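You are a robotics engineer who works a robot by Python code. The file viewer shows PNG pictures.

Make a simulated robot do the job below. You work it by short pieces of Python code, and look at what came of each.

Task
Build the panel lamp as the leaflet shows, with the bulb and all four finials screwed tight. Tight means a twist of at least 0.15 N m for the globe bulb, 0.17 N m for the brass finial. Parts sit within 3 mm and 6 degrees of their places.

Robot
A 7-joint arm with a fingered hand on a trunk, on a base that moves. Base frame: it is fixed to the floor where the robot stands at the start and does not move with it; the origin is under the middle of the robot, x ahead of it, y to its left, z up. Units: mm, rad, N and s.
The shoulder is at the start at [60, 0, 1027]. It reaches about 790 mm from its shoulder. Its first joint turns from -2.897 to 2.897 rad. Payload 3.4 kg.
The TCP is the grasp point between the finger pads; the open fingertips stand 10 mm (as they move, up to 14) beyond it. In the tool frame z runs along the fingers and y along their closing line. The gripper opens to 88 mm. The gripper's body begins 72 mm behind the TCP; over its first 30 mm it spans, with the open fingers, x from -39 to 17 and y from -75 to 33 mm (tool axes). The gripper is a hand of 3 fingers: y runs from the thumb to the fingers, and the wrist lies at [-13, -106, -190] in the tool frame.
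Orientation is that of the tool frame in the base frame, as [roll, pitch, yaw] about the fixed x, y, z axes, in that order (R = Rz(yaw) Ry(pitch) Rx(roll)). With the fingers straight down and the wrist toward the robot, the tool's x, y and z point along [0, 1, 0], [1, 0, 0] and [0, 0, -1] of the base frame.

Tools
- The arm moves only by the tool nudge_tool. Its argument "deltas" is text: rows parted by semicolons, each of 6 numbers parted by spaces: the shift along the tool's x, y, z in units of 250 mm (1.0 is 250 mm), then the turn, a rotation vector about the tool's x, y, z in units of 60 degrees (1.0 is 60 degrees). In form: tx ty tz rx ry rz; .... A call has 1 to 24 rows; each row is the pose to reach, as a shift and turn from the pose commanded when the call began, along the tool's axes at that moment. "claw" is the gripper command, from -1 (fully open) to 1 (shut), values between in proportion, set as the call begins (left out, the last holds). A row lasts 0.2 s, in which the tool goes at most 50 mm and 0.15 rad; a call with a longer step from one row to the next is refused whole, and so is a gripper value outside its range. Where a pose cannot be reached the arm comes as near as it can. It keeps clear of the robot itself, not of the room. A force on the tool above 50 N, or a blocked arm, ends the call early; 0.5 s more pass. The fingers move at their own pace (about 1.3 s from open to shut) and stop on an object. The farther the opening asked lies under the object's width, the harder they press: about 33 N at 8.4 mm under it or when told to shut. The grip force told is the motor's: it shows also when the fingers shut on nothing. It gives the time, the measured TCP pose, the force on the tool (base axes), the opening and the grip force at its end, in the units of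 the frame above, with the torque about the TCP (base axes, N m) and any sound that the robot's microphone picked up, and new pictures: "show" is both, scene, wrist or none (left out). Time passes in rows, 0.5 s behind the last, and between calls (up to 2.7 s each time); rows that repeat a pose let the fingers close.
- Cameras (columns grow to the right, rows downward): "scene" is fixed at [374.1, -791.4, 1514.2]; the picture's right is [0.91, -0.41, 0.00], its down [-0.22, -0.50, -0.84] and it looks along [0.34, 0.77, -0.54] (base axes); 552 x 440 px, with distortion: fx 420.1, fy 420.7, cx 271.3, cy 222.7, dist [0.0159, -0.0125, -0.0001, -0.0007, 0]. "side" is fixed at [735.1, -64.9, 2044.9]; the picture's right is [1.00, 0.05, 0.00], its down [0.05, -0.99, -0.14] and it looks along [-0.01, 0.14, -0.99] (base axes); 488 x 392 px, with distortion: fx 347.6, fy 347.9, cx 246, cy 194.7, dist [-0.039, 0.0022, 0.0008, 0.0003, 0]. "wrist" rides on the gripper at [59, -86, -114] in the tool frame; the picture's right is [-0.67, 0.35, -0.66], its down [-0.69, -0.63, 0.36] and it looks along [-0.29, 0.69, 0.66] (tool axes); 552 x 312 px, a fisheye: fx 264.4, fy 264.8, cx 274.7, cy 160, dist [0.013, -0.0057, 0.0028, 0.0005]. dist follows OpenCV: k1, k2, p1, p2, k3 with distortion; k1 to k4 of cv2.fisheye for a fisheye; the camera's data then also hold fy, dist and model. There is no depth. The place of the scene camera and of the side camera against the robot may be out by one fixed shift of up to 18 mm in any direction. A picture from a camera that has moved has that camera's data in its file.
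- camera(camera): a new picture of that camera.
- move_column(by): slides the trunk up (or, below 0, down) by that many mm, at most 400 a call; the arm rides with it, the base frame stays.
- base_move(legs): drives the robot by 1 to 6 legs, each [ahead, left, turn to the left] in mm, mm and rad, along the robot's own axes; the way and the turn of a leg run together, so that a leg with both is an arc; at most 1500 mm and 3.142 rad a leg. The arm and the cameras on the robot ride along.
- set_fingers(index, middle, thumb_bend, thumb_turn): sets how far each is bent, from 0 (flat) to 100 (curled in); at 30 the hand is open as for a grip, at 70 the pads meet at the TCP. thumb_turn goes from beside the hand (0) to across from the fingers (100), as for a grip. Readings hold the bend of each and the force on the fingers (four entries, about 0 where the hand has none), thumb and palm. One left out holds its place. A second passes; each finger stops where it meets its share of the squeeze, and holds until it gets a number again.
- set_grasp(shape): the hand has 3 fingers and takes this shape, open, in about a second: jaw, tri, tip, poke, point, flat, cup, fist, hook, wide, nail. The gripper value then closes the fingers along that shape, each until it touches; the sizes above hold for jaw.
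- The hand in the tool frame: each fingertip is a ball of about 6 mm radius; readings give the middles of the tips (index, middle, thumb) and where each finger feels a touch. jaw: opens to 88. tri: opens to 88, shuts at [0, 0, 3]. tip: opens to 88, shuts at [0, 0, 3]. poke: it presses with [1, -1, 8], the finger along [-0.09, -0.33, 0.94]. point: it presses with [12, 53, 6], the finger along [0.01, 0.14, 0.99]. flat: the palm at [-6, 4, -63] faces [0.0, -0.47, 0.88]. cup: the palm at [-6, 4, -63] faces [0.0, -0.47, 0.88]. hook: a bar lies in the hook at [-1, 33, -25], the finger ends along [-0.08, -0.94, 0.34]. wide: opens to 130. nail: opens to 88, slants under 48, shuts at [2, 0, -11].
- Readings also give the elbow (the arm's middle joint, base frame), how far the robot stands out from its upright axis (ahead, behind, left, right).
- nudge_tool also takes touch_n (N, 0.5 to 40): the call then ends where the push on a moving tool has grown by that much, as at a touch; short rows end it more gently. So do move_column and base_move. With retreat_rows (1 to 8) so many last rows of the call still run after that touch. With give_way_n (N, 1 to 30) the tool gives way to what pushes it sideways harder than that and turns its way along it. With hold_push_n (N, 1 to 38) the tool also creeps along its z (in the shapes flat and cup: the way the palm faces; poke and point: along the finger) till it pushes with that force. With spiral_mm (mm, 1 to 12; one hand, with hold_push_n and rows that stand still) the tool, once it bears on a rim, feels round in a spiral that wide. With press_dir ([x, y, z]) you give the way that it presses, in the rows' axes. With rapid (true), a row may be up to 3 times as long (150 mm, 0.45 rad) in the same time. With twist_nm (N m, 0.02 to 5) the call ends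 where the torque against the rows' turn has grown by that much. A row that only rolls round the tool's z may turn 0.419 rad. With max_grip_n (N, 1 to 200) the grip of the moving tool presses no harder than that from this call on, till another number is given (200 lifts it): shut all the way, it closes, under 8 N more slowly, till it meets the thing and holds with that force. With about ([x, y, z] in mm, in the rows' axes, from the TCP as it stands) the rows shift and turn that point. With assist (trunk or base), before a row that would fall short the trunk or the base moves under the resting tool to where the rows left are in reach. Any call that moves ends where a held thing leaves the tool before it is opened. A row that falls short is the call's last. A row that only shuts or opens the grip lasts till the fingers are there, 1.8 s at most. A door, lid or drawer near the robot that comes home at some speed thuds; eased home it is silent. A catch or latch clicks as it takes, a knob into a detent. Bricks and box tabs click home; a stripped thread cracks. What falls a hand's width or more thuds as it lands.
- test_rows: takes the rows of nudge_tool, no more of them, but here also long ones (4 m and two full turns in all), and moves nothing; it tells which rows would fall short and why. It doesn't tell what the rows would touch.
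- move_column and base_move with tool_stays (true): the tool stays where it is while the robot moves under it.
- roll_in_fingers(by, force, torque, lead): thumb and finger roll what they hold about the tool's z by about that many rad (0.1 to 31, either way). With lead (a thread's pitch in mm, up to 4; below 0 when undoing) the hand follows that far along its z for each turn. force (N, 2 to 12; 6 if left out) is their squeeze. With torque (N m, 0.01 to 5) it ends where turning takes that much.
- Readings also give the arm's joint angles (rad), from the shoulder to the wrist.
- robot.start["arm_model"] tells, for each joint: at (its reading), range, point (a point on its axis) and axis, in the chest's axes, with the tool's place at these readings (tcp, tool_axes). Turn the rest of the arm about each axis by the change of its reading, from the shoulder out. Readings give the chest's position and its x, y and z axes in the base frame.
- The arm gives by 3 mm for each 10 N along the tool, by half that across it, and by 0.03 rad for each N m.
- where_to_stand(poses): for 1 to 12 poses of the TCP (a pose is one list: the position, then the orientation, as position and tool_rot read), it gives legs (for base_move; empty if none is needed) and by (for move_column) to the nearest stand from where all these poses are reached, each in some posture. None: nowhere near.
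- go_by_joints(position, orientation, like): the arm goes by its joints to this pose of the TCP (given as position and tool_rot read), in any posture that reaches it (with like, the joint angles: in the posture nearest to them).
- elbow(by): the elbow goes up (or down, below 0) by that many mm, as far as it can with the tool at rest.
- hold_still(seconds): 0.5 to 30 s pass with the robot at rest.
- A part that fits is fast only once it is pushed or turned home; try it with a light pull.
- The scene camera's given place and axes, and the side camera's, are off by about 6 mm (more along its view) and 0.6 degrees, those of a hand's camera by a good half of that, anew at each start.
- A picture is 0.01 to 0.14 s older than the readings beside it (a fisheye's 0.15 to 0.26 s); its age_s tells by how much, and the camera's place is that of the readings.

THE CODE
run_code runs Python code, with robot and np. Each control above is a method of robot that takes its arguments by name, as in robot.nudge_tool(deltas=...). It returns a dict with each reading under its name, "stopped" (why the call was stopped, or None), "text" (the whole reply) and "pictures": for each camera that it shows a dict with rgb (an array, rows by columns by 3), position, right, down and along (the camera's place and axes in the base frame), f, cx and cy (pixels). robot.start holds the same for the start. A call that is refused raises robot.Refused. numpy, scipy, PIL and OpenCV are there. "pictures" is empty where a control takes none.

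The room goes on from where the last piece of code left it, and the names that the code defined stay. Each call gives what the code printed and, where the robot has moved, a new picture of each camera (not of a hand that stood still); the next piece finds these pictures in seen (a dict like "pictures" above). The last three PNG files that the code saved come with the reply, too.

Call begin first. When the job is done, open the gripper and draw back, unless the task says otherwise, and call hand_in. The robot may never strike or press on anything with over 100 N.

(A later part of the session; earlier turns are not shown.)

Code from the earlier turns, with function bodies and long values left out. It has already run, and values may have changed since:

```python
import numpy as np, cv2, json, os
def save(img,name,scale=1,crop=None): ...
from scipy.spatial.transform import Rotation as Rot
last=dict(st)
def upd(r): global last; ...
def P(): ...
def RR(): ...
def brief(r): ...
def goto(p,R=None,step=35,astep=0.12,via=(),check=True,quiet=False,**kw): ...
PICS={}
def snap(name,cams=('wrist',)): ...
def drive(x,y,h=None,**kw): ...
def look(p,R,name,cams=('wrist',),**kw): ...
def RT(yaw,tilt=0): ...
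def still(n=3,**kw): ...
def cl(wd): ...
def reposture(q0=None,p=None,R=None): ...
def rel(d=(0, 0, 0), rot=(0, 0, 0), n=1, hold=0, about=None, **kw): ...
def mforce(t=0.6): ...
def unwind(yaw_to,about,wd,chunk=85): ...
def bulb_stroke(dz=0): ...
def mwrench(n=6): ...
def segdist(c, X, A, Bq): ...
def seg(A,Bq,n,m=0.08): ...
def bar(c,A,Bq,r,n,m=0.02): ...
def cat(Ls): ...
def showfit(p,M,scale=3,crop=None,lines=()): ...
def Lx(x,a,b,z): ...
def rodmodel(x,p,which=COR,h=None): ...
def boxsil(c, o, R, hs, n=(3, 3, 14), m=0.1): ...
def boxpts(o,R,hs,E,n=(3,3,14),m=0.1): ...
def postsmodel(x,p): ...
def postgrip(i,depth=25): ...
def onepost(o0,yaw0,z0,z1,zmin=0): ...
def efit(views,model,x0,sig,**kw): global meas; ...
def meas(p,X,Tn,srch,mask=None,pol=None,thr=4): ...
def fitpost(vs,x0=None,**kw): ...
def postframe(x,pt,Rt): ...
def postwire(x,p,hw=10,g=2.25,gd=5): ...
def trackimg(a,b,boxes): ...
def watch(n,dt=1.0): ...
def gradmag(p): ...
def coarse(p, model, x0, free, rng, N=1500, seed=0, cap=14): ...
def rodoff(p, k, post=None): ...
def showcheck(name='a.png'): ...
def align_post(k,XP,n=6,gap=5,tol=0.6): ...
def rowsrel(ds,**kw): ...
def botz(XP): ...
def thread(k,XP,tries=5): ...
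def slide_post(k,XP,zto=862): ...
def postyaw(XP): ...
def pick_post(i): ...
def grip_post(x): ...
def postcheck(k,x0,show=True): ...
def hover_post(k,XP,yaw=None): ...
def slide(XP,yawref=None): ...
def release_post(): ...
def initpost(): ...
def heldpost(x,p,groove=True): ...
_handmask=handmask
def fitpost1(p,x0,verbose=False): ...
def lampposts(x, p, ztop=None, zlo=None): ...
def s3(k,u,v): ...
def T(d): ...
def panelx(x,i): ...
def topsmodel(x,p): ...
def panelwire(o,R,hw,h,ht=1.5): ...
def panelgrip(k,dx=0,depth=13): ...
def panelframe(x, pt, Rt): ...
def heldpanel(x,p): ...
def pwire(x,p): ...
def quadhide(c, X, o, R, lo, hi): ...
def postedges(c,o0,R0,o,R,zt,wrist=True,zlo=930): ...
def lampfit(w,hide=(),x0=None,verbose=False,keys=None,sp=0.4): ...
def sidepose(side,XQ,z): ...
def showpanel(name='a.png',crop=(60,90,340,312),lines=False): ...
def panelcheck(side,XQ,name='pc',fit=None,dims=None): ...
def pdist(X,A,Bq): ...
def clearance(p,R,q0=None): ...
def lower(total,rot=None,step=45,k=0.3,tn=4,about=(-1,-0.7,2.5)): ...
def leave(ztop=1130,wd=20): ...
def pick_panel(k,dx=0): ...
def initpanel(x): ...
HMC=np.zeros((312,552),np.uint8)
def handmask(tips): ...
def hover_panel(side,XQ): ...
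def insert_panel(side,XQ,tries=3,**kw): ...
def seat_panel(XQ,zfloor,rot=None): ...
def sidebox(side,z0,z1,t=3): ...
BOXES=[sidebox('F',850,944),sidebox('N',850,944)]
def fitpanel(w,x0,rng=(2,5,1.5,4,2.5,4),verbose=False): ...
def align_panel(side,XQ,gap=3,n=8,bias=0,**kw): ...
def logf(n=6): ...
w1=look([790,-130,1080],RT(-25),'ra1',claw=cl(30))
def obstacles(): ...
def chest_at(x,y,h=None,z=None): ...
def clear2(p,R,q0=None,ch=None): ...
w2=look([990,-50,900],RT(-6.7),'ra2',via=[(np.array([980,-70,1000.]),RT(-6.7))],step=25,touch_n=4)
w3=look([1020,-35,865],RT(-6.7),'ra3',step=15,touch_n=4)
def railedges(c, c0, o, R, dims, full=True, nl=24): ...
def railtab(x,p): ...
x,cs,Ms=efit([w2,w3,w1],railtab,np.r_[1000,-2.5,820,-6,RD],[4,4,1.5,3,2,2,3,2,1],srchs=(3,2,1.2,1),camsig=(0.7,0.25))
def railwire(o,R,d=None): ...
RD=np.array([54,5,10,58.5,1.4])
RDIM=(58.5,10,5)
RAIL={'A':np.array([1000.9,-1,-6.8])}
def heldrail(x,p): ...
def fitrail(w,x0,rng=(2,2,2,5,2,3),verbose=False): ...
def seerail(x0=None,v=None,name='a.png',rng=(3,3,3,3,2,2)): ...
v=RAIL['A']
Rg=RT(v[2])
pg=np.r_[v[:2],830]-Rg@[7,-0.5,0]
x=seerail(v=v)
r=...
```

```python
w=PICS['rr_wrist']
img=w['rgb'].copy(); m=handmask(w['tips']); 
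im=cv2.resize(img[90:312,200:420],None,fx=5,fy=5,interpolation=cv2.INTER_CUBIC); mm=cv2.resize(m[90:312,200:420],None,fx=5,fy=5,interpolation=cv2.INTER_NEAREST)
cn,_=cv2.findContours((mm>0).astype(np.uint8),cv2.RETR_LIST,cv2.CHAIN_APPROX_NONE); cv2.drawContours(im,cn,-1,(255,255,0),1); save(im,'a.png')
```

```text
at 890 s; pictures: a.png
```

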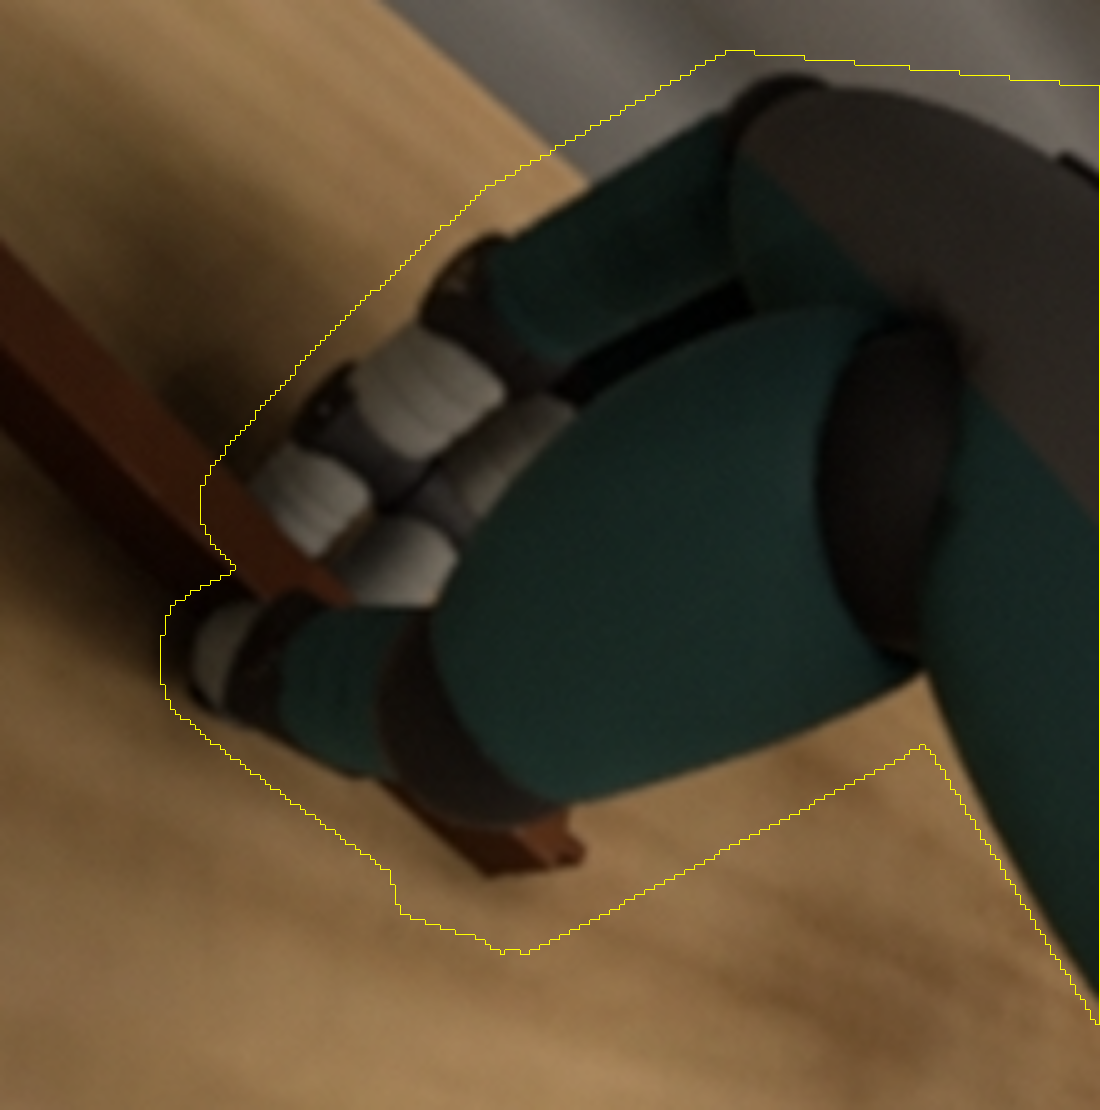

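```python
poly=np.array([(235,470),(285,410),(340,352),(410,300),(440,245),(500,220),(715,100),(770,55),(1100,125),(1760,200),(1760,1110),(1100,1110),(1090,1000),(918,695),(600,812),(500,836),(440,828),(380,792),(340,790),(215,730),(175,680),(180,615),(235,585),(290,575),(340,590),(320,560)])/5+[200,90]
HMR=np.zeros_like(HMC); cv2.fillPoly(HMR,[(poly*8).round().astype(np.int32)],int(HMC.max()),cv2.LINE_8,3)
HMR[:,420:]=HMC[:,420:]; HMR[:,:120]=HMC[:,:120]; HMR[:80]=HMC[:80]
def handmask(tips):
    tips=np.array(tips); g=tips[0,1]-tips[2,1]
    if g<15: return HMC
    if g<22.5: return HMR
    return _handmask(tips)
def heldrail(x,p):
    o,R=panelframe(x,p['tcp'],p['R']); hl,hw,h,tl,tt=RD; f=lambda *a:o+R@np.array(a,float)
    Ls=[seg(f(-hl,hw,-h),f(hl,hw,-h),30,0.02),seg(f(-hl,-hw,-h),f(hl,-hw,-h),30,0.02),seg(f(-hl,-hw,0),f(hl,-hw,0),40,0.02)]
    for e in(-1,1):
        Ls.append(seg(f(e*hl,hw,-h),f(e*hl,tt+0.5,-h),2,0.25))
        Ls.append(seg(f(e*(hl+0.8),tt,-h),f(e*tl,tt,-h),2,0.25))
        Ls.append(seg(f(e*tl,-tt,-h),f(e*tl,tt,-h),2,0.3))
        Ls.append(seg(f(e*tl,-tt,-h),f(e*tl,-tt,-h*(0.05 if e>0 else 0.55)),4 if e>0 else 2,0.2))
    Ls.append(seg(f(hl,-hw,-h*0.45),f(hl,-hw,0),2,0.25)); Ls.append(seg(f(-hl,-hw,-h*0.9),f(-hl,-hw,0),4,0.2))
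    return cat(Ls)
w.pop('mask',None)
XQ,M=fitrail(w,np.array([6,-0.5,10,0,0,0.]),verbose=True)
save(showfit(w,M,6,(150,110,340,290),lines=railwire(*panelframe(XQ,w['tcp'],w['R']))),'a.png')
logf(4)
```

```text
fit [ 5.09 -0.54  9.5   4.73  0.69  1.73] +- [0.1  0.43 0.56 0.84 0.68 0.54] n 74 med 0.08 px
fit [ 5.09 -0.54  9.51  4.81  0.68  1.74] +- [0.1  0.42 0.56 0.83 0.67 0.54] n 74 med 0.08 px
fit [ 5.09 -0.49  9.58  4.78  0.6   1.81] +- [0.1  0.42 0.56 0.83 0.68 0.55] n 74 med 0.08 px
[[5.7, 9.7, 3.1], [-8.7, 9.1, 3.6], [0.7, -9.6, 2.5]] [6.8, 4.7, 0.0, 0.0, 11.5, 0.0] [68.0, 67.0, 68.0, 100.0] 12.1 5.2 [0.39, 0.09, -0.03]
[[5.7, 9.7, 3.1], [-8.7, 9.1, 3.6], [0.7, -9.6, 2.5]] [6.7, 4.7, 0.0, 0.1, 11.4, 0.1] [68.0, 67.0, 68.0, 100.0] 12.5 5.2 [0.09, 0.37, -0.16]
[[5.7, 9.7, 3.1], [-8.7, 9.1, 3.6], [0.7, -9.6, 2.5]] [6.9, 4.7, 0.0, 0.0, 11.5, 0.0] [68.0, 67.0, 68.0, 100.0] 12.2 5.2 [0.22, -0.33, 0.13]
[[5.7, 9.7, 3.1], [-8.7, 9.1, 3.6], [0.7, -9.6, 2.5]] [6.8, 4.8, 0.0, 0.0, 11.5, 0.0] [68.0, 67.0, 68.0, 100.0] 12.4 5.2 [-0.22, 0.29, -0.15]
at 892 s; pictures: scene, wrist, side, a.png
```

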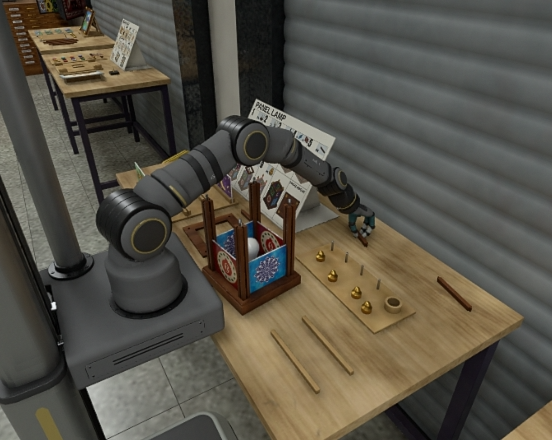

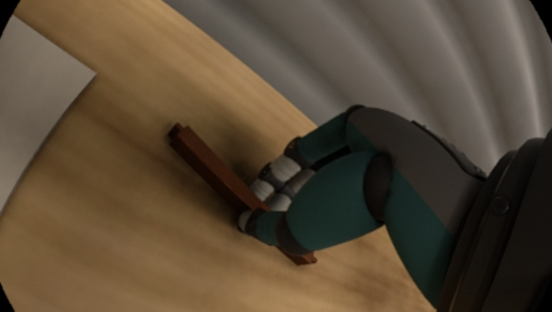

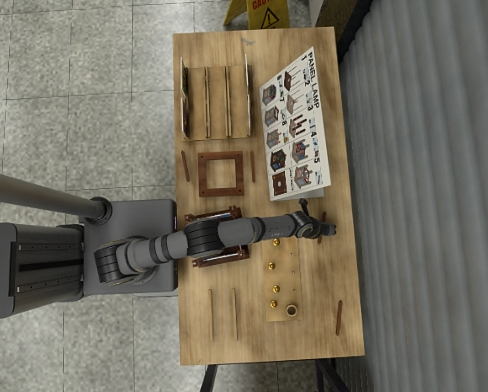

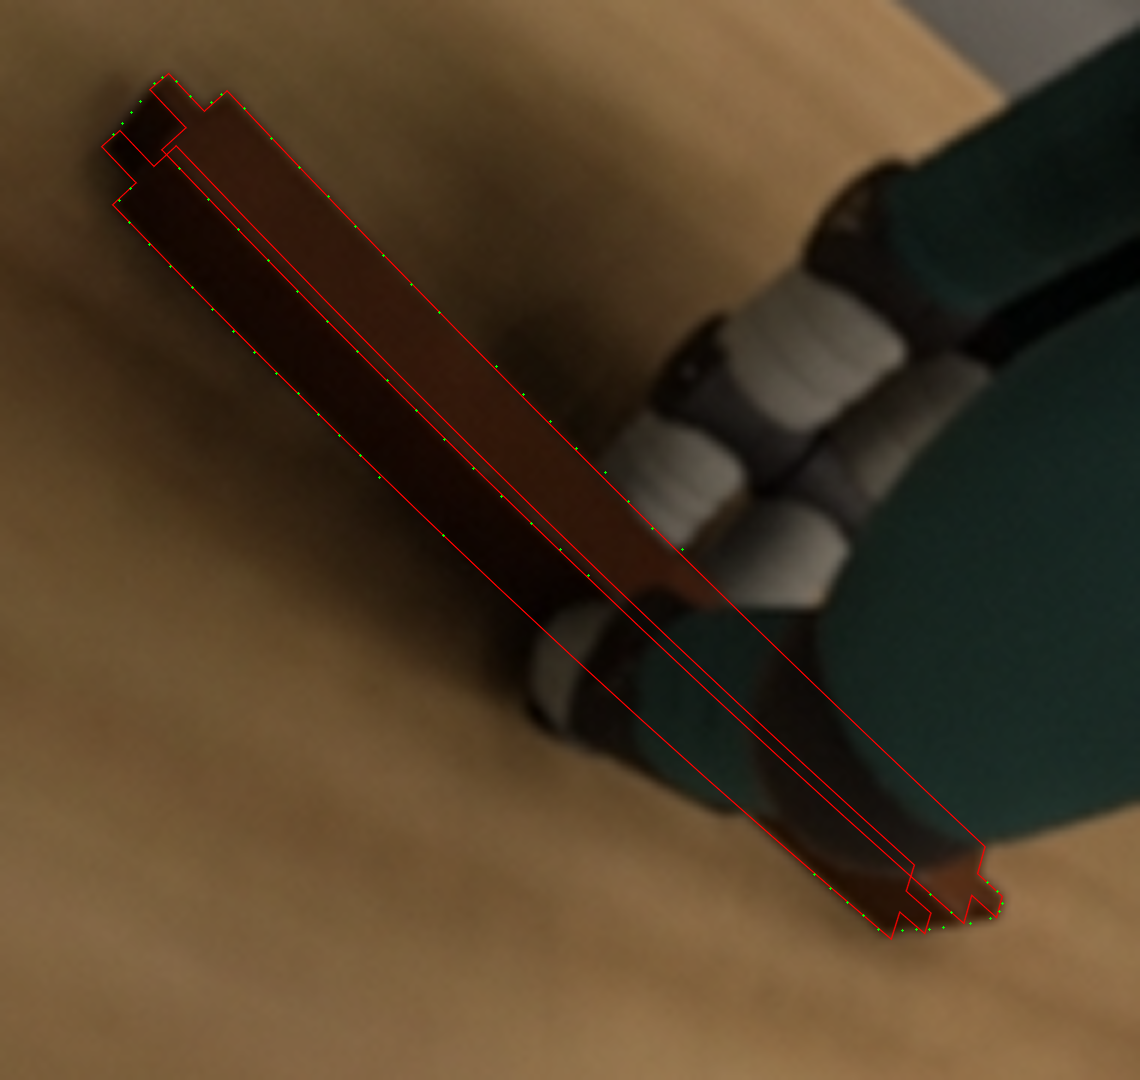

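```python
rel([0,0,10],n=3,hold=2); XQ=seerail(x0=XQ,rng=(2,2,2,5,2,3)); logf(4)
XQ2=seerail(x0=XQ,rng=(2,2,2,5,2,3))
if np.abs(XQ2-XQ)[:3].max()<1:
    goto([985,-50,920],RR(),step=15)
    goto([900,-90,1100],RR(),step=25)
    XQ=seerail(x0=XQ,rng=(2,2,2,5,2,3)); print(last['fingertips'],last['joint angles'])
```

```text
t=894 pos [998.7, -5.7, 841.9] F [-0.4, -0.3, -0.5] M [0.03, 0.01, 0.0] w 5.2 gf 11.7 stop=None [0.11, -0.15, 0.1] 
rail in tool [ 5.16 -0.28  9.73  4.35  0.9   1.85] start [ 5.09 -0.54  9.5   4.73  0.69  1.73] n 68
[[5.7, 9.7, 3.1], [-8.7, 9.1, 3.6], [0.7, -9.6, 2.5]] [6.9, 4.7, 0.1, 0.0, 11.5, 0.1] [68.0, 67.0, 68.0, 100.0] 11.7 5.2 [-0.42, -0.26, 0.25]
[[5.7, 9.7, 3.1], [-8.7, 9.1, 3.6], [0.7, -9.6, 2.5]] [6.9, 4.7, 0.0, 0.0, 11.4, 0.1] [68.0, 67.0, 68.0, 100.0] 12.0 5.2 [-0.09, 0.11, -0.26]
[[5.7, 9.7, 3.1], [-8.7, 9.1, 3.6], [0.7, -9.6, 2.5]] [6.9, 4.8, 0.0, 0.0, 11.5, 0.0] [68.0, 67.0, 68.0, 100.0] 11.8 5.2 [0.13, 0.0, -0.19]
[[5.7, 9.7, 3.1], [-8.7, 9.1, 3.6], [0.7, -9.6, 2.5]] [6.9, 4.6, 0.1, 0.0, 11.6, 0.0] [68.0, 67.0, 68.0, 100.0] 11.9 5.2 [-0.18, -0.18, -0.23]
rail in tool [ 5.17 -0.11  9.93  4.21  0.66  2.05] start [ 5.16 -0.28  9.73  4.35  0.9   1.85] n 66
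t=899 pos [986.6, -51.2, 921.6] F [-0.3, 0.1, 0.5] M [-0.03, 0.02, -0.02] w 5.2 gf 11.9 stop=None err [ 1.6 -1.2  1.6] 0.001
t=901 pos [898.7, -89.3, 1096.6] F [0.2, 0.6, 0.0] M [0.0, -0.01, 0.01] w 5.2 gf 11.6 stop=None err [-1.3  0.7 -3.4] 0.000
rail in tool [ 5.12 -0.41  9.41  3.    1.51  1.39] start [ 5.16 -0.28  9.73  4.35  0.9   1.85] n 79
[[5.7, 9.7, 3.1], [-9.1, 8.8, 4.0], [0.7, -9.6, 2.5]] [0.112, 0.213, 0.157, 1.686, -0.309, 0.641, 0.445]
at 901 s; pictures: scene, wrist, side, a.png
```

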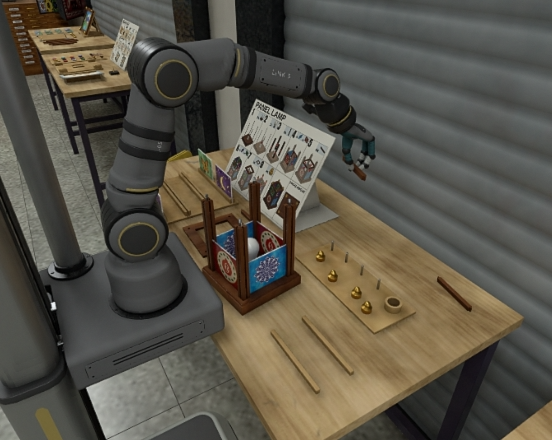

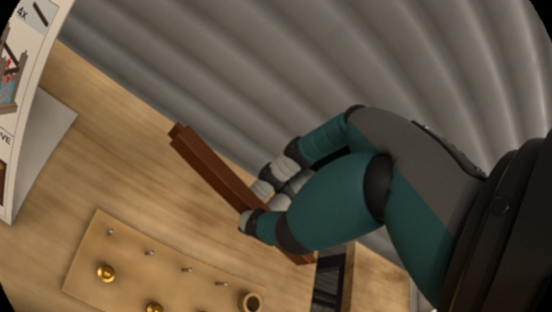

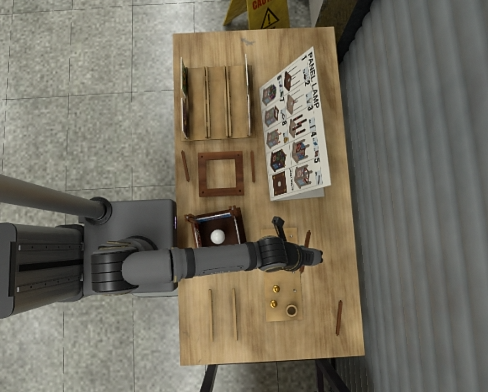

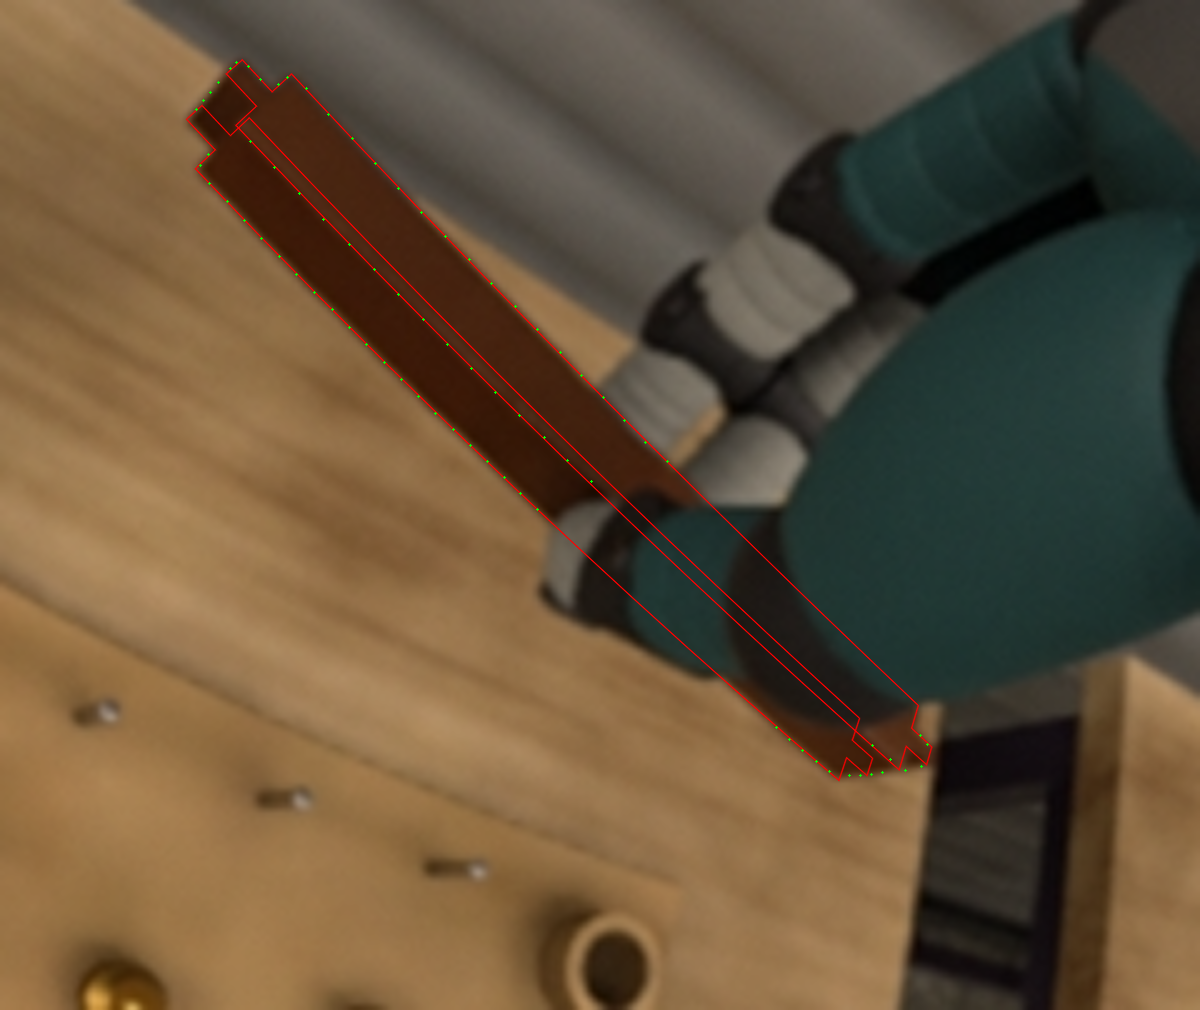

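```python
drive(255,-135); upd(robot.hold_still(seconds=0.5))
XQ=np.array([5.15,-0.3,9.7,3.5,0.8,1.8])
p_,R_=sidepose('F',XQ,1085); goto(p_,R_,step=25)
reposture()
hover_panel('F',XQ)
RK=dict(fit=fitrail,dims=RDIM)
XQ,e,Rs,rv=panelcheck('F',XQ,**RK); showpanel(crop=(110,80,390,312),lines=True)
for t in(0,8,12):
    p_,R_=sidepose('F',XQ,942); print(t,clear2(p_,Rot.from_rotvec(np.radians(t)*Rs[:,0]).as_matrix()@R_))
```

```text
base [257.9, -136.8, 0.097] t=903 pos [810.6, -78.0, 1097.3] F [-0.3, -0.7, 0.5] M [0.02, -0.02, 0.02] w 5.2 gf 11.6 stop=None
t=905 pos [714.2, -42.7, 1095.4] F [0.3, 0.4, 0.6] M [-0.01, -0.04, 0.0] w 5.7 gf 11.3 stop=None err [0.2 1.1 0.6] 0.005
q [-0.03 -0.16  0.02  2.14  0.16  0.46 -0.25] e 0.00 path min [ 714.14  -42.96 1095.4 ] max [ 714.2   -42.7  1096.15]
t=906 pos [713.0, -42.0, 1095.0] F [-0.8, 0.2, -0.3] M [0.01, 0.01, -0.04] w 5.6 gf 12.3 stop=None [-0.024, -0.157, 0.024, 2.133, 0.161, 0.466, -0.239]
t=906 pos [715.5, -43.9, 1094.8] F [-0.4, 0.6, 0.3] M [0.0, 0.0, 0.0] w 5.6 gf 12.1 stop=None err [ 1.5 -0.1  0. ] 0.010
t=908 pos [714.9, -43.7, 1073.3] F [0.5, 0.1, 0.1] M [0.01, 0.02, -0.01] w 5.6 gf 12.3 stop=None err [ 0.9  0.1 -0.5] 0.006
held [ 4.96 -0.77  8.94  3.44  1.09  3.24] | need along,across,down [-0.02  0.94 21.19] turn [ 0.2  -0.37 -1.44] | lamp [ 651.2   -54.34   14.08 1043.53] span 131.0 n 151
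0 ({'fore': '37 rods', 'wrist': '27 rods', 'flange': '29 rods', 'cam': '6 rods', 'stalk': '17 posts', 'palm': '18 posts'}, 0.1, array([ 0.52,  0.19,  0.58,  2.32,  0.03, -0.04, -0.23]), 'elbow', array([ 394., -142., 1358.]))
8 ({'fore': '56 rods', 'wrist': '44 rods', 'flange': '25 posts', 'cam': '28 rods', 'stalk': '37 rods', 'palm': '17 posts'}, 0.0, array([ 0.04,  0.2 ,  0.1 ,  2.2 ,  0.28,  0.18, -0.42]), 'elbow', array([ 400., -119., 1356.]))
12 ({'fore': '67 rods', 'wrist': '57 rods', 'flange': '21 rods', 'cam': '39 rods', 'stalk': '48 rods', 'palm': '16 posts'}, 0.0, array([-0.04,  0.23,  0.02,  2.14,  0.2 ,  0.29, -0.33]), 'elbow', array([ 406., -114., 1353.]))
at 908 s; pictures: scene, wrist, side, a.png
```

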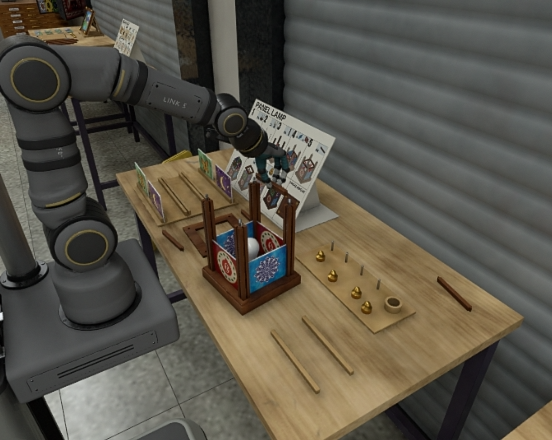

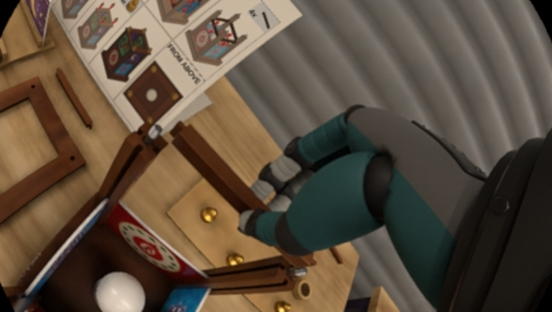

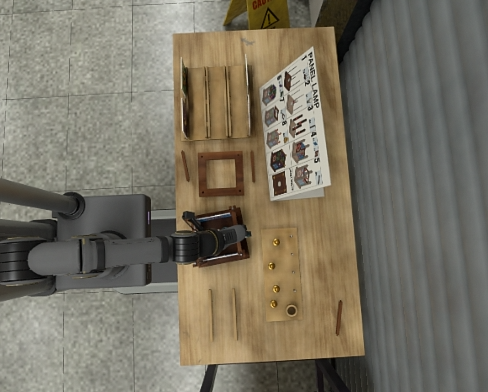

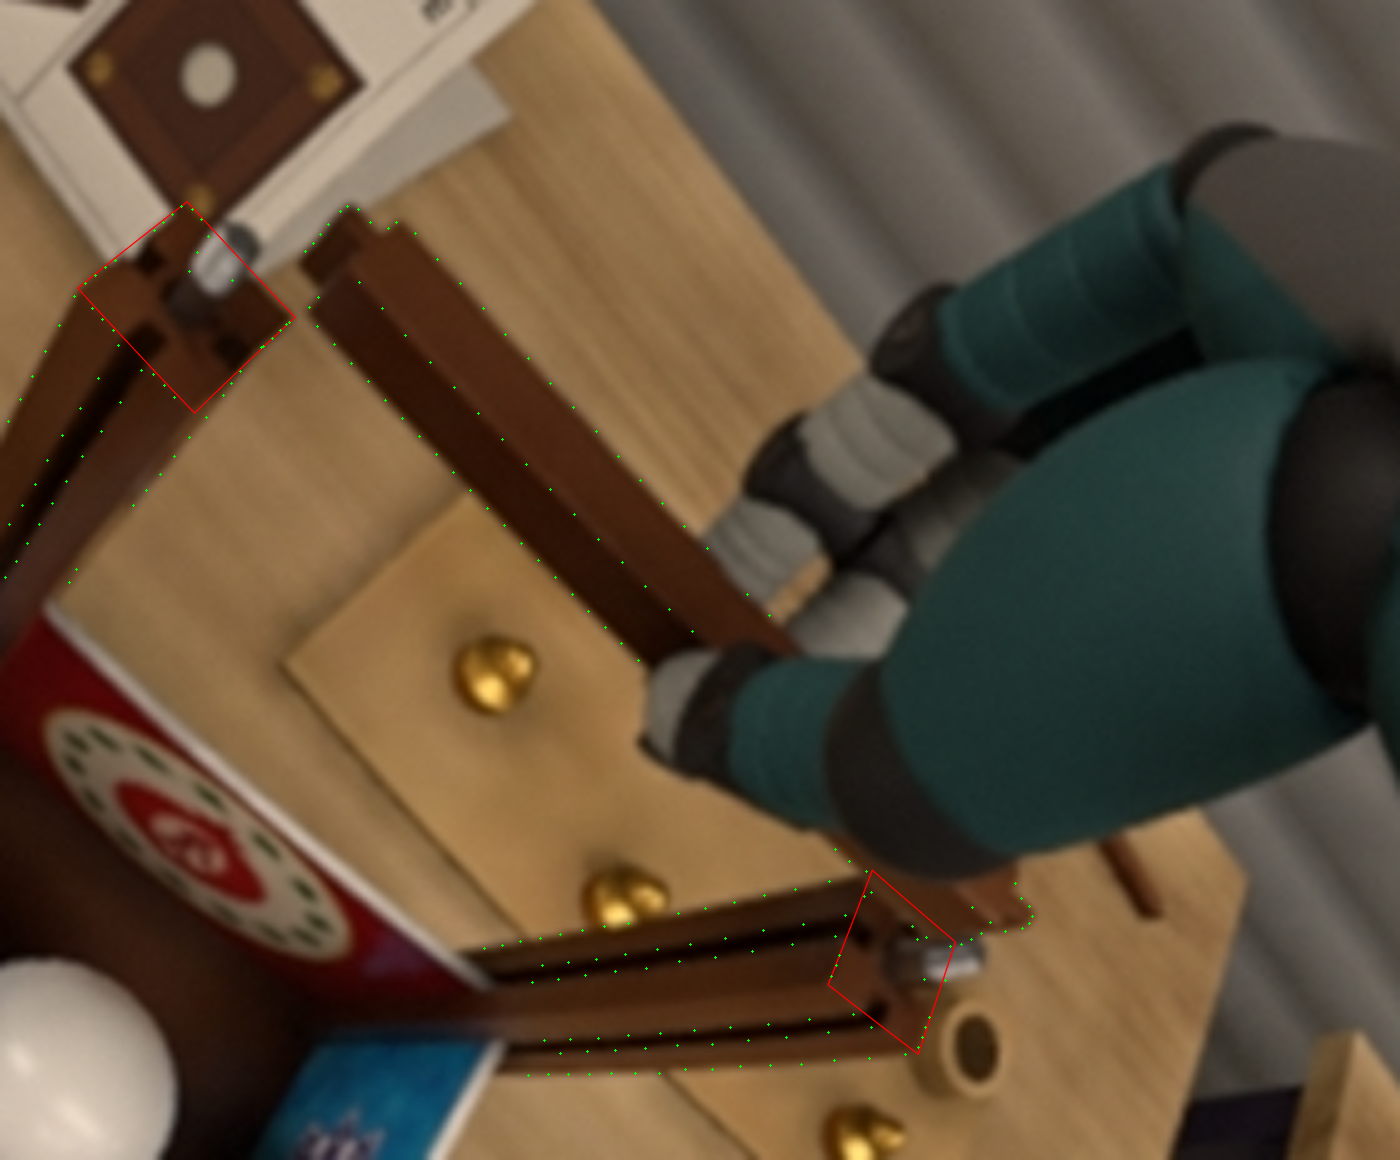

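```python
RPRI=[9.6,0.6,3.5]
def fitrail2(w,x0,verbose=False):
    best=None
    for sd,rg in ((0,(0.7,0.7,0.2,1,0.2,0.7)),(1,(1.5,1.5,0.2,1,0.2,3))):
        x=np.array(x0,float); x[2]=RPRI[0]; x[4]=RPRI[1]
        x=coarse(w,heldrail,x,range(6),rg,N=1500,seed=sd); x[2]=RPRI[0]; x[4]=RPRI[1]; x[3]=RPRI[2]
        x,cs,Ms=efit([w],heldrail,x,[2,2,0.2,1.5,0.2,2],srchs=(1.5,1),verbose=verbose)
        n=Ms[0][2].sum()
        if best is None or n>best[0]+3: best=(n,x,Ms[0])
    return best[1],best[2]
RK2=dict(fit=fitrail2,dims=RDIM)
ok,XQ,e=align_panel('F',XQ,gap=2.5,**RK2); print(ok); showpanel(crop=(110,80,390,312))
```

```text
held [ 4.98 -0.52  9.32  3.55  0.62  3.61] | need along,across,down [-0.07  0.68 20.85] turn [ 0.1   0.09 -1.85] | lamp [ 651.23  -54.36   14.11 1043.51] span 131.1 n 154
t=910 pos [713.9, -44.8, 1056.5] F [-0.2, -0.4, 0.1] M [0.0, -0.01, 0.0] w 4.6 gf 12.0 stop=None  
held [ 4.77 -0.75  9.49  2.85  0.5   2.74] | need along,across,down [0.87 0.44 3.84] turn [ 0.47 -0.06 -0.06] | lamp [ 649.75  -54.42   14.09 1042.84] span 130.7 n 140
True
at 910 s; pictures: scene, wrist, side, a.png
```

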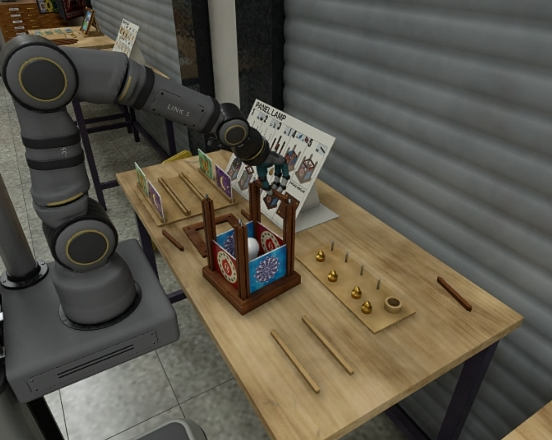

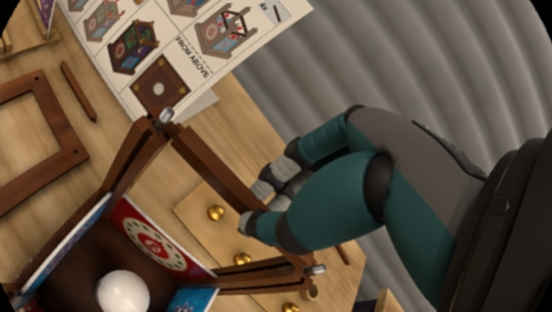

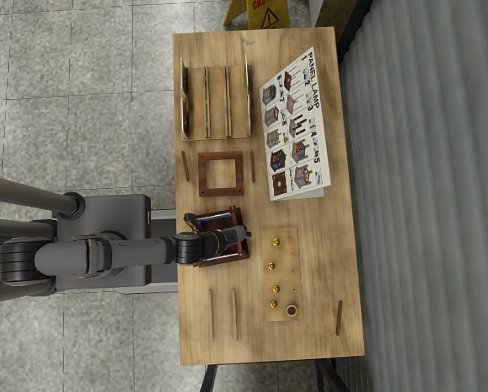

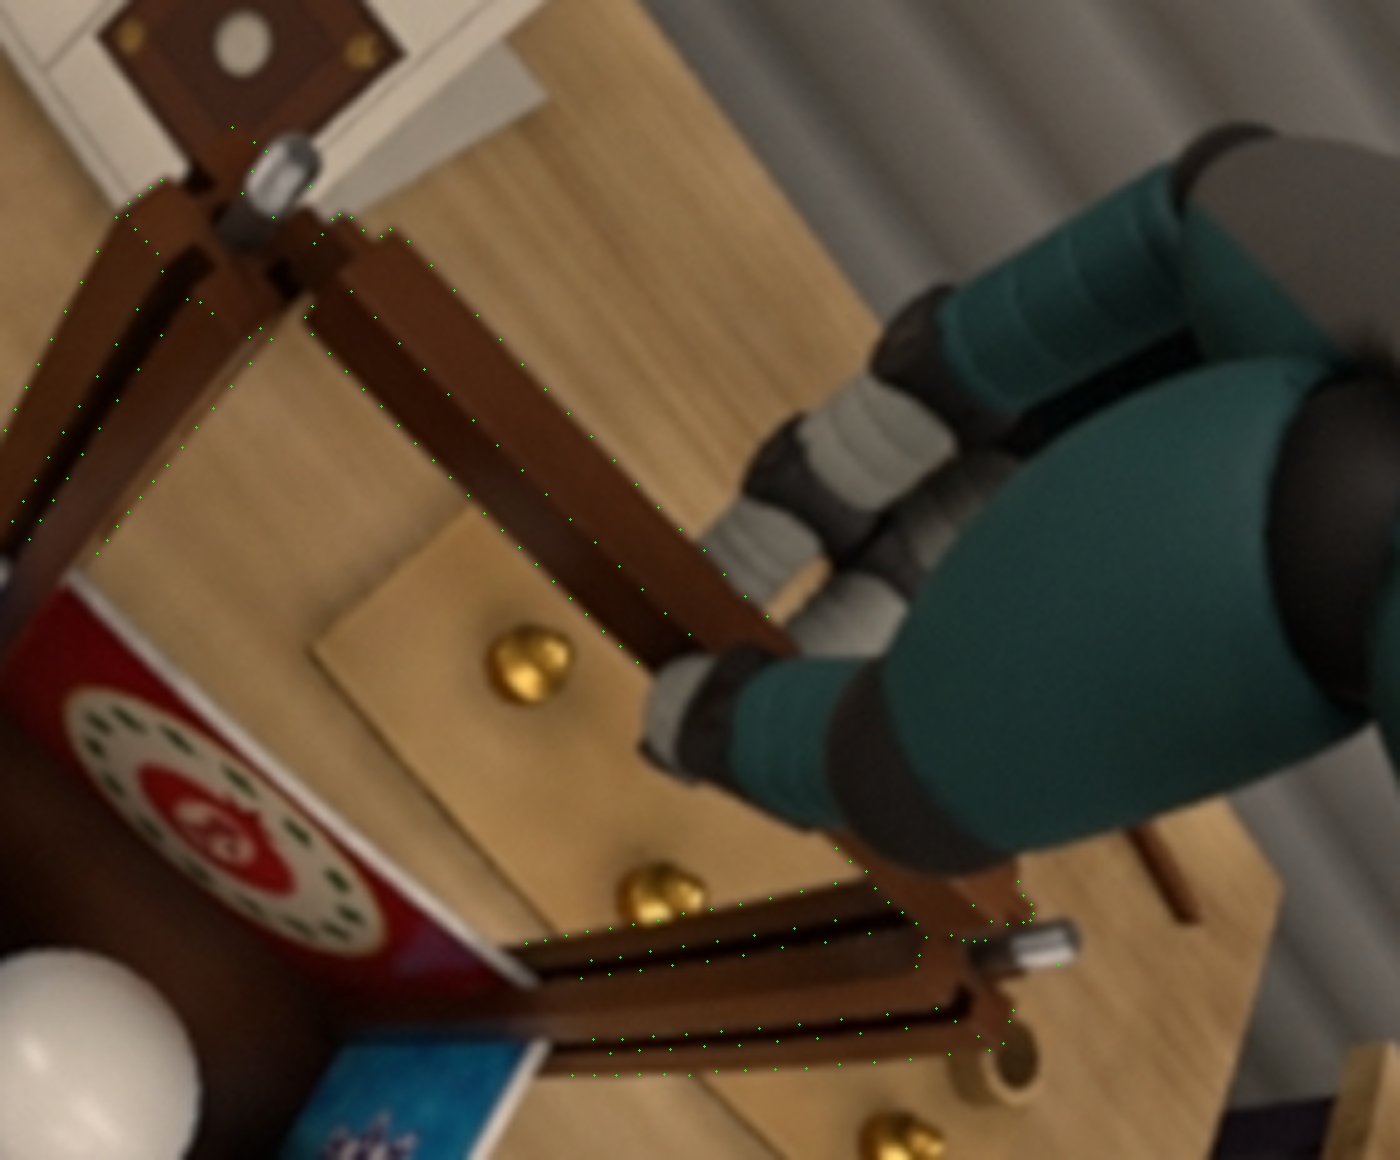

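```python
rel(Rs@[0.7,0.35,1.5],hold=1)
XQ,e,Rs,rv=panelcheck('F',XQ,**RK2); wb=PICS['pc_wrist']
z0=P()[2]; r=rel(Rs@[e[0]*0.6,e[1]*0.6,e[2]+3.5],n=5,hold=2,touch_n=1.2); print('sunk',z0-P()[2]-e[2])
XQ,e,Rs,rv=panelcheck('F',XQ,**RK2); showpanel(crop=(110,80,390,312)); print(last['fingertips'])
```

```text
t=910 pos [713.3, -43.3, 1054.1] F [-0.7, -0.9, 0.2] M [0.01, -0.01, 0.01] w 4.6 gf 11.8 stop=None  
held [ 4.6  -0.78  9.49  2.87  0.51  2.74] | need along,across,down [1.22 0.47 1.58] turn [ 0.45 -0.16 -0.07] | lamp [ 649.08  -53.08   14.16 1042.79] span 130.5 n 136
t=912 pos [714.3, -42.9, 1049.7] F [-0.4, -0.4, -0.8] M [0.0, -0.01, 0.0] w 4.6 gf 11.7 stop=None [-0.33, -0.54, -0.17] 
sunk 2.8242937709546823
held [ 5.27 -0.65  9.61  2.71  0.59  2.61] | need along,across,down [-1.23  0.53 -4.24] turn [ 0.54 -0.24  0.07] | lamp [ 650.52  -54.59   14.09 1044.03] span 130.9 n 140
[[5.1, 8.4, 3.0], [-10.2, 7.9, 3.2], [-0.5, -8.8, 3.0]]
at 912 s; pictures: scene, wrist, side, a.png
```

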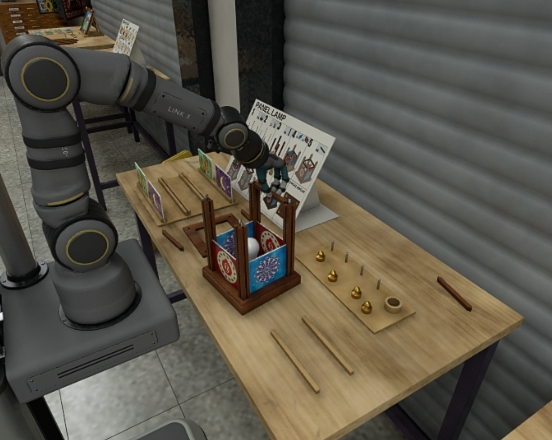

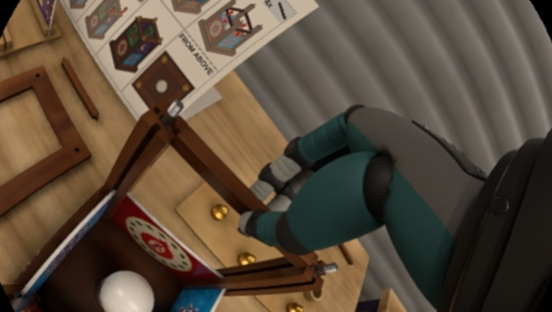

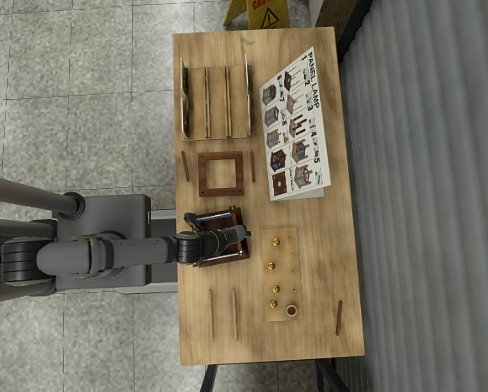

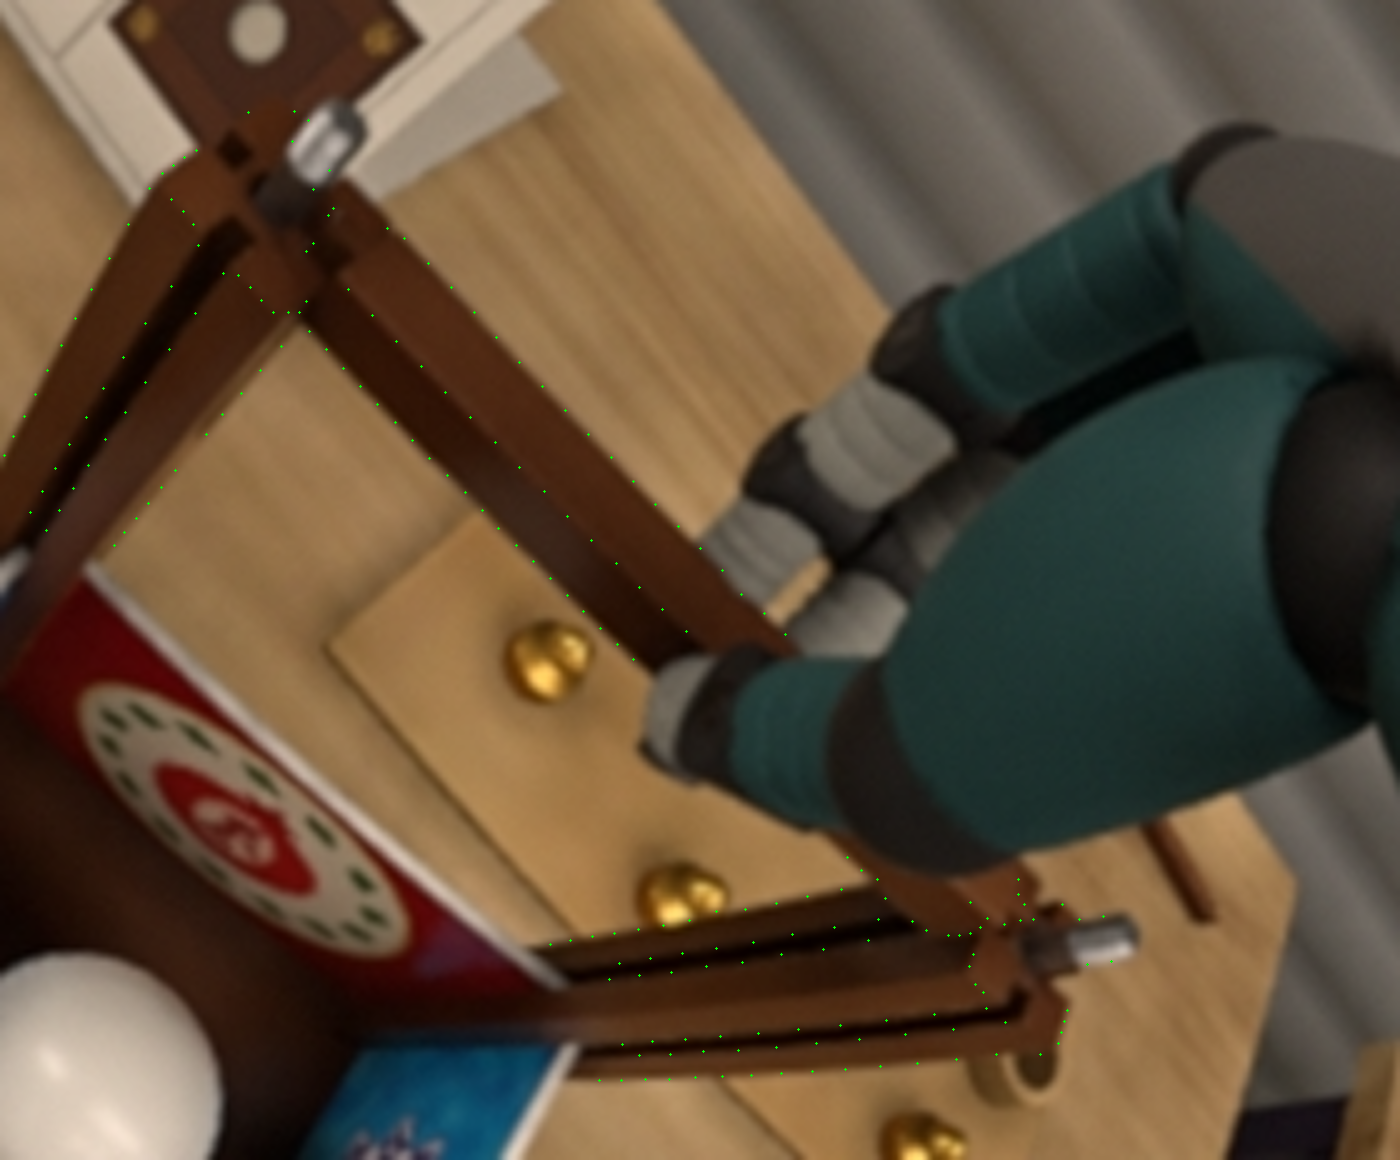

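```python
def railshift(XQ,name='rs'):
    # how far the rail's visible long edges have moved in the picture, as a turn in the hand
    w=snap(name); x=np.array(XQ,float)
    def m(x,p):
        o,R=panelframe(x,p['tcp'],p['R']); hl,hw,h,tl,tt=RD; f=lambda *a:o+R@np.array(a,float)
        return cat([seg(f(-10,hw,-h),f(hl-6,hw,-h),20,0.02),seg(f(-10,-hw,-h),f(hl-6,-hw,-h),20,0.02),seg(f(0,-hw,0),f(hl-6,-hw,0),20,0.02)])
    x=coarse(w,m,x,(2,4),(2,7),N=500); x,cs,Ms=efit([w],m,x,[0.01,0.3,2,3,5,0.3],srchs=(1.5,1),verbose=False)
    print('   rail now',x,'n',Ms[0][2].sum()); return x
def seat_rail(XQ,rot=None,zfloor=942,n=4):
    o,R=panelframe(XQ,P(),RR()); total=o[2]-zfloor-7; last['mean force']=[0,0,0]
    for i in range(n):
        F=np.array(last.get('mean force',[0,0,0])); s=np.clip(0.3*F,-0.6,0.6); dz=total/n
        r=rel([s[0],s[1],-dz],rot=(0,0,0) if rot is None or i<n-2 else np.array(rot)/2,n=int(np.ceil(dz/4)),hold=3,touch_n=2,about=[XQ[0],XQ[1],XQ[2]-5])
        x=railshift(XQ)
        if r['stopped'] or abs(x[4]-XQ[4])>4: return False
    r=rel([0,0,-12],n=8,touch_n=1.5); o,R=panelframe(XQ,P(),RR())
    print('rail bottom z',o[2]); railshift(XQ); return abs(o[2]-zfloor)<2.5
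rel(Rs@[-0.6,0.3,4],n=2,hold=1,touch_n=1.5)
ok=seat_rail(XQ,rot=8*Rs[:,0]); print(ok,last['fingertips'],last['finger forces'])
```

```text
t=913 pos [712.9, -43.8, 1045.9] F [-0.3, -0.2, 0.6] M [0.01, 0.01, 0.0] w 4.6 gf 11.7 stop=None  
t=915 pos [714.6, -42.6, 1023.3] F [0.2, 0.8, -0.5] M [0.0, -0.01, -0.02] w 4.6 gf 11.9 stop=None [0.06, 0.12, -0.3] 
   rail now [ 5.27 -0.86  9.53  2.1   0.19  2.51] n 55
t=917 pos [714.5, -41.9, 1001.8] F [-0.7, -1.2, -0.3] M [0.02, 0.01, -0.05] w 4.3 gf 11.9 stop=None [0.01, -0.28, -0.33] 
   rail now [ 5.27 -0.75  9.58  1.91  0.06  2.54] n 52
t=919 pos [715.8, -43.1, 979.7] F [-1.1, -0.7, 0.4] M [-0.03, 0.0, -0.02] w 4.3 gf 12.3 stop=None [-0.38, 0.25, 0.27] 
   rail now [ 5.27 -0.56  9.7   0.47 -0.01  2.64] n 50
t=921 pos [714.8, -43.4, 956.7] F [0.4, 0.8, 0.3] M [0.02, 0.0, -0.02] w 4.0 gf 12.1 stop=None [-0.33, -0.32, -0.11] 
   rail now [ 5.27 -0.67 10.52  9.42  0.64  2.6 ] n 46
t=922 pos [715.9, -43.0, 952.8] F [-0.7, 0.3, 0.7] M [0.03, -0.01, 0.0] w 4.0 gf 12.0 stop=stopped in row 6: the force on the tool changed by as much as was asked; the commanded pose now lies on the row's line, as far along as the tool got  ["stopped in row 6: the force on the tool changed by as much as was asked; the commanded pose now lies on the row's line, as far along as the tool got"]
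rail bottom z 943.2619047427592
   rail now [ 5.27 -0.68  9.7   1.33  1.26  2.58] n 45
True [[5.1, 8.4, 3.0], [-10.7, 7.8, 3.4], [0.3, -9.7, 3.1]] [7.0, 4.2, 0.1, 0.0, 12.4, 0.0]
at 922 s; pictures: scene, wrist, side
```

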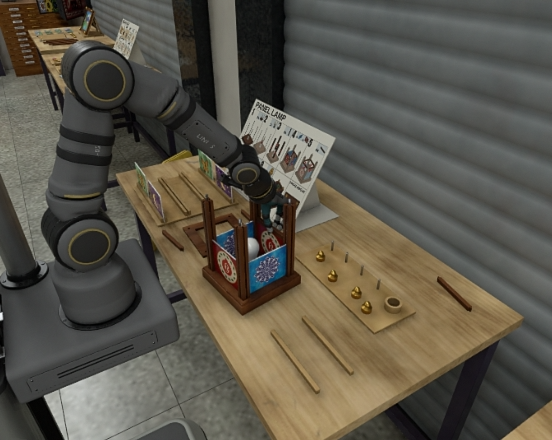

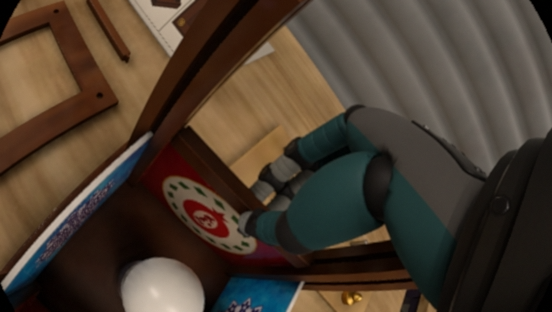

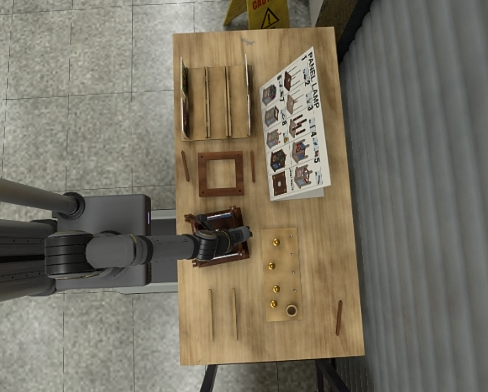

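```python
rel(rot=-3.5*Rs[:,0],n=3,hold=1,about=[XQ[0],XQ[1],XQ[2]-3],touch_n=2)
still(4,claw=cl(22)); print(last['finger forces'])
r=rel([0,0,20],n=5,touch_n=2.5); wA=snap('ra_done')
r=goto(np.r_[P()[:2],1100],RR(),step=20,touch_n=4)
BOXES[0]=sidebox('F',852,954,5) if np.allclose(BOXES[0][0],sidebox('F',852,944)[0],atol=3) else BOXES[0]
print([b[0].round() for b in BOXES])
save(wA['rgb'],'a.png',4,(60,90,360,312))
```

```text
t=923 pos [714.6, -43.9, 952.3] F [1.1, 0.3, 1.0] M [-0.01, 0.0, 0.0] w 4.0 gf 12.3 stop=None  
[0.0, 0.1, 0.0, 0.0, 0.0, 0.0]
t=927 pos [712.6, -44.1, 972.7] F [-0.2, -0.7, -0.4] M [-0.01, -0.02, -0.01] w 22.6 gf 0.1 stop=None  
t=932 pos [712.0, -43.2, 1100.3] F [0.8, -0.5, 0.6] M [0.0, -0.01, 0.0] w 22.6 gf 0.1 stop=None err [-0.6  0.9  0.3] 0.002
[array([713., -39.,   0.]), array([587., -70.,   0.]), array([634.,   9.,   0.]), array([ 665., -118.,    0.])]
at 932 s; pictures: scene, wrist, side, a.png
```

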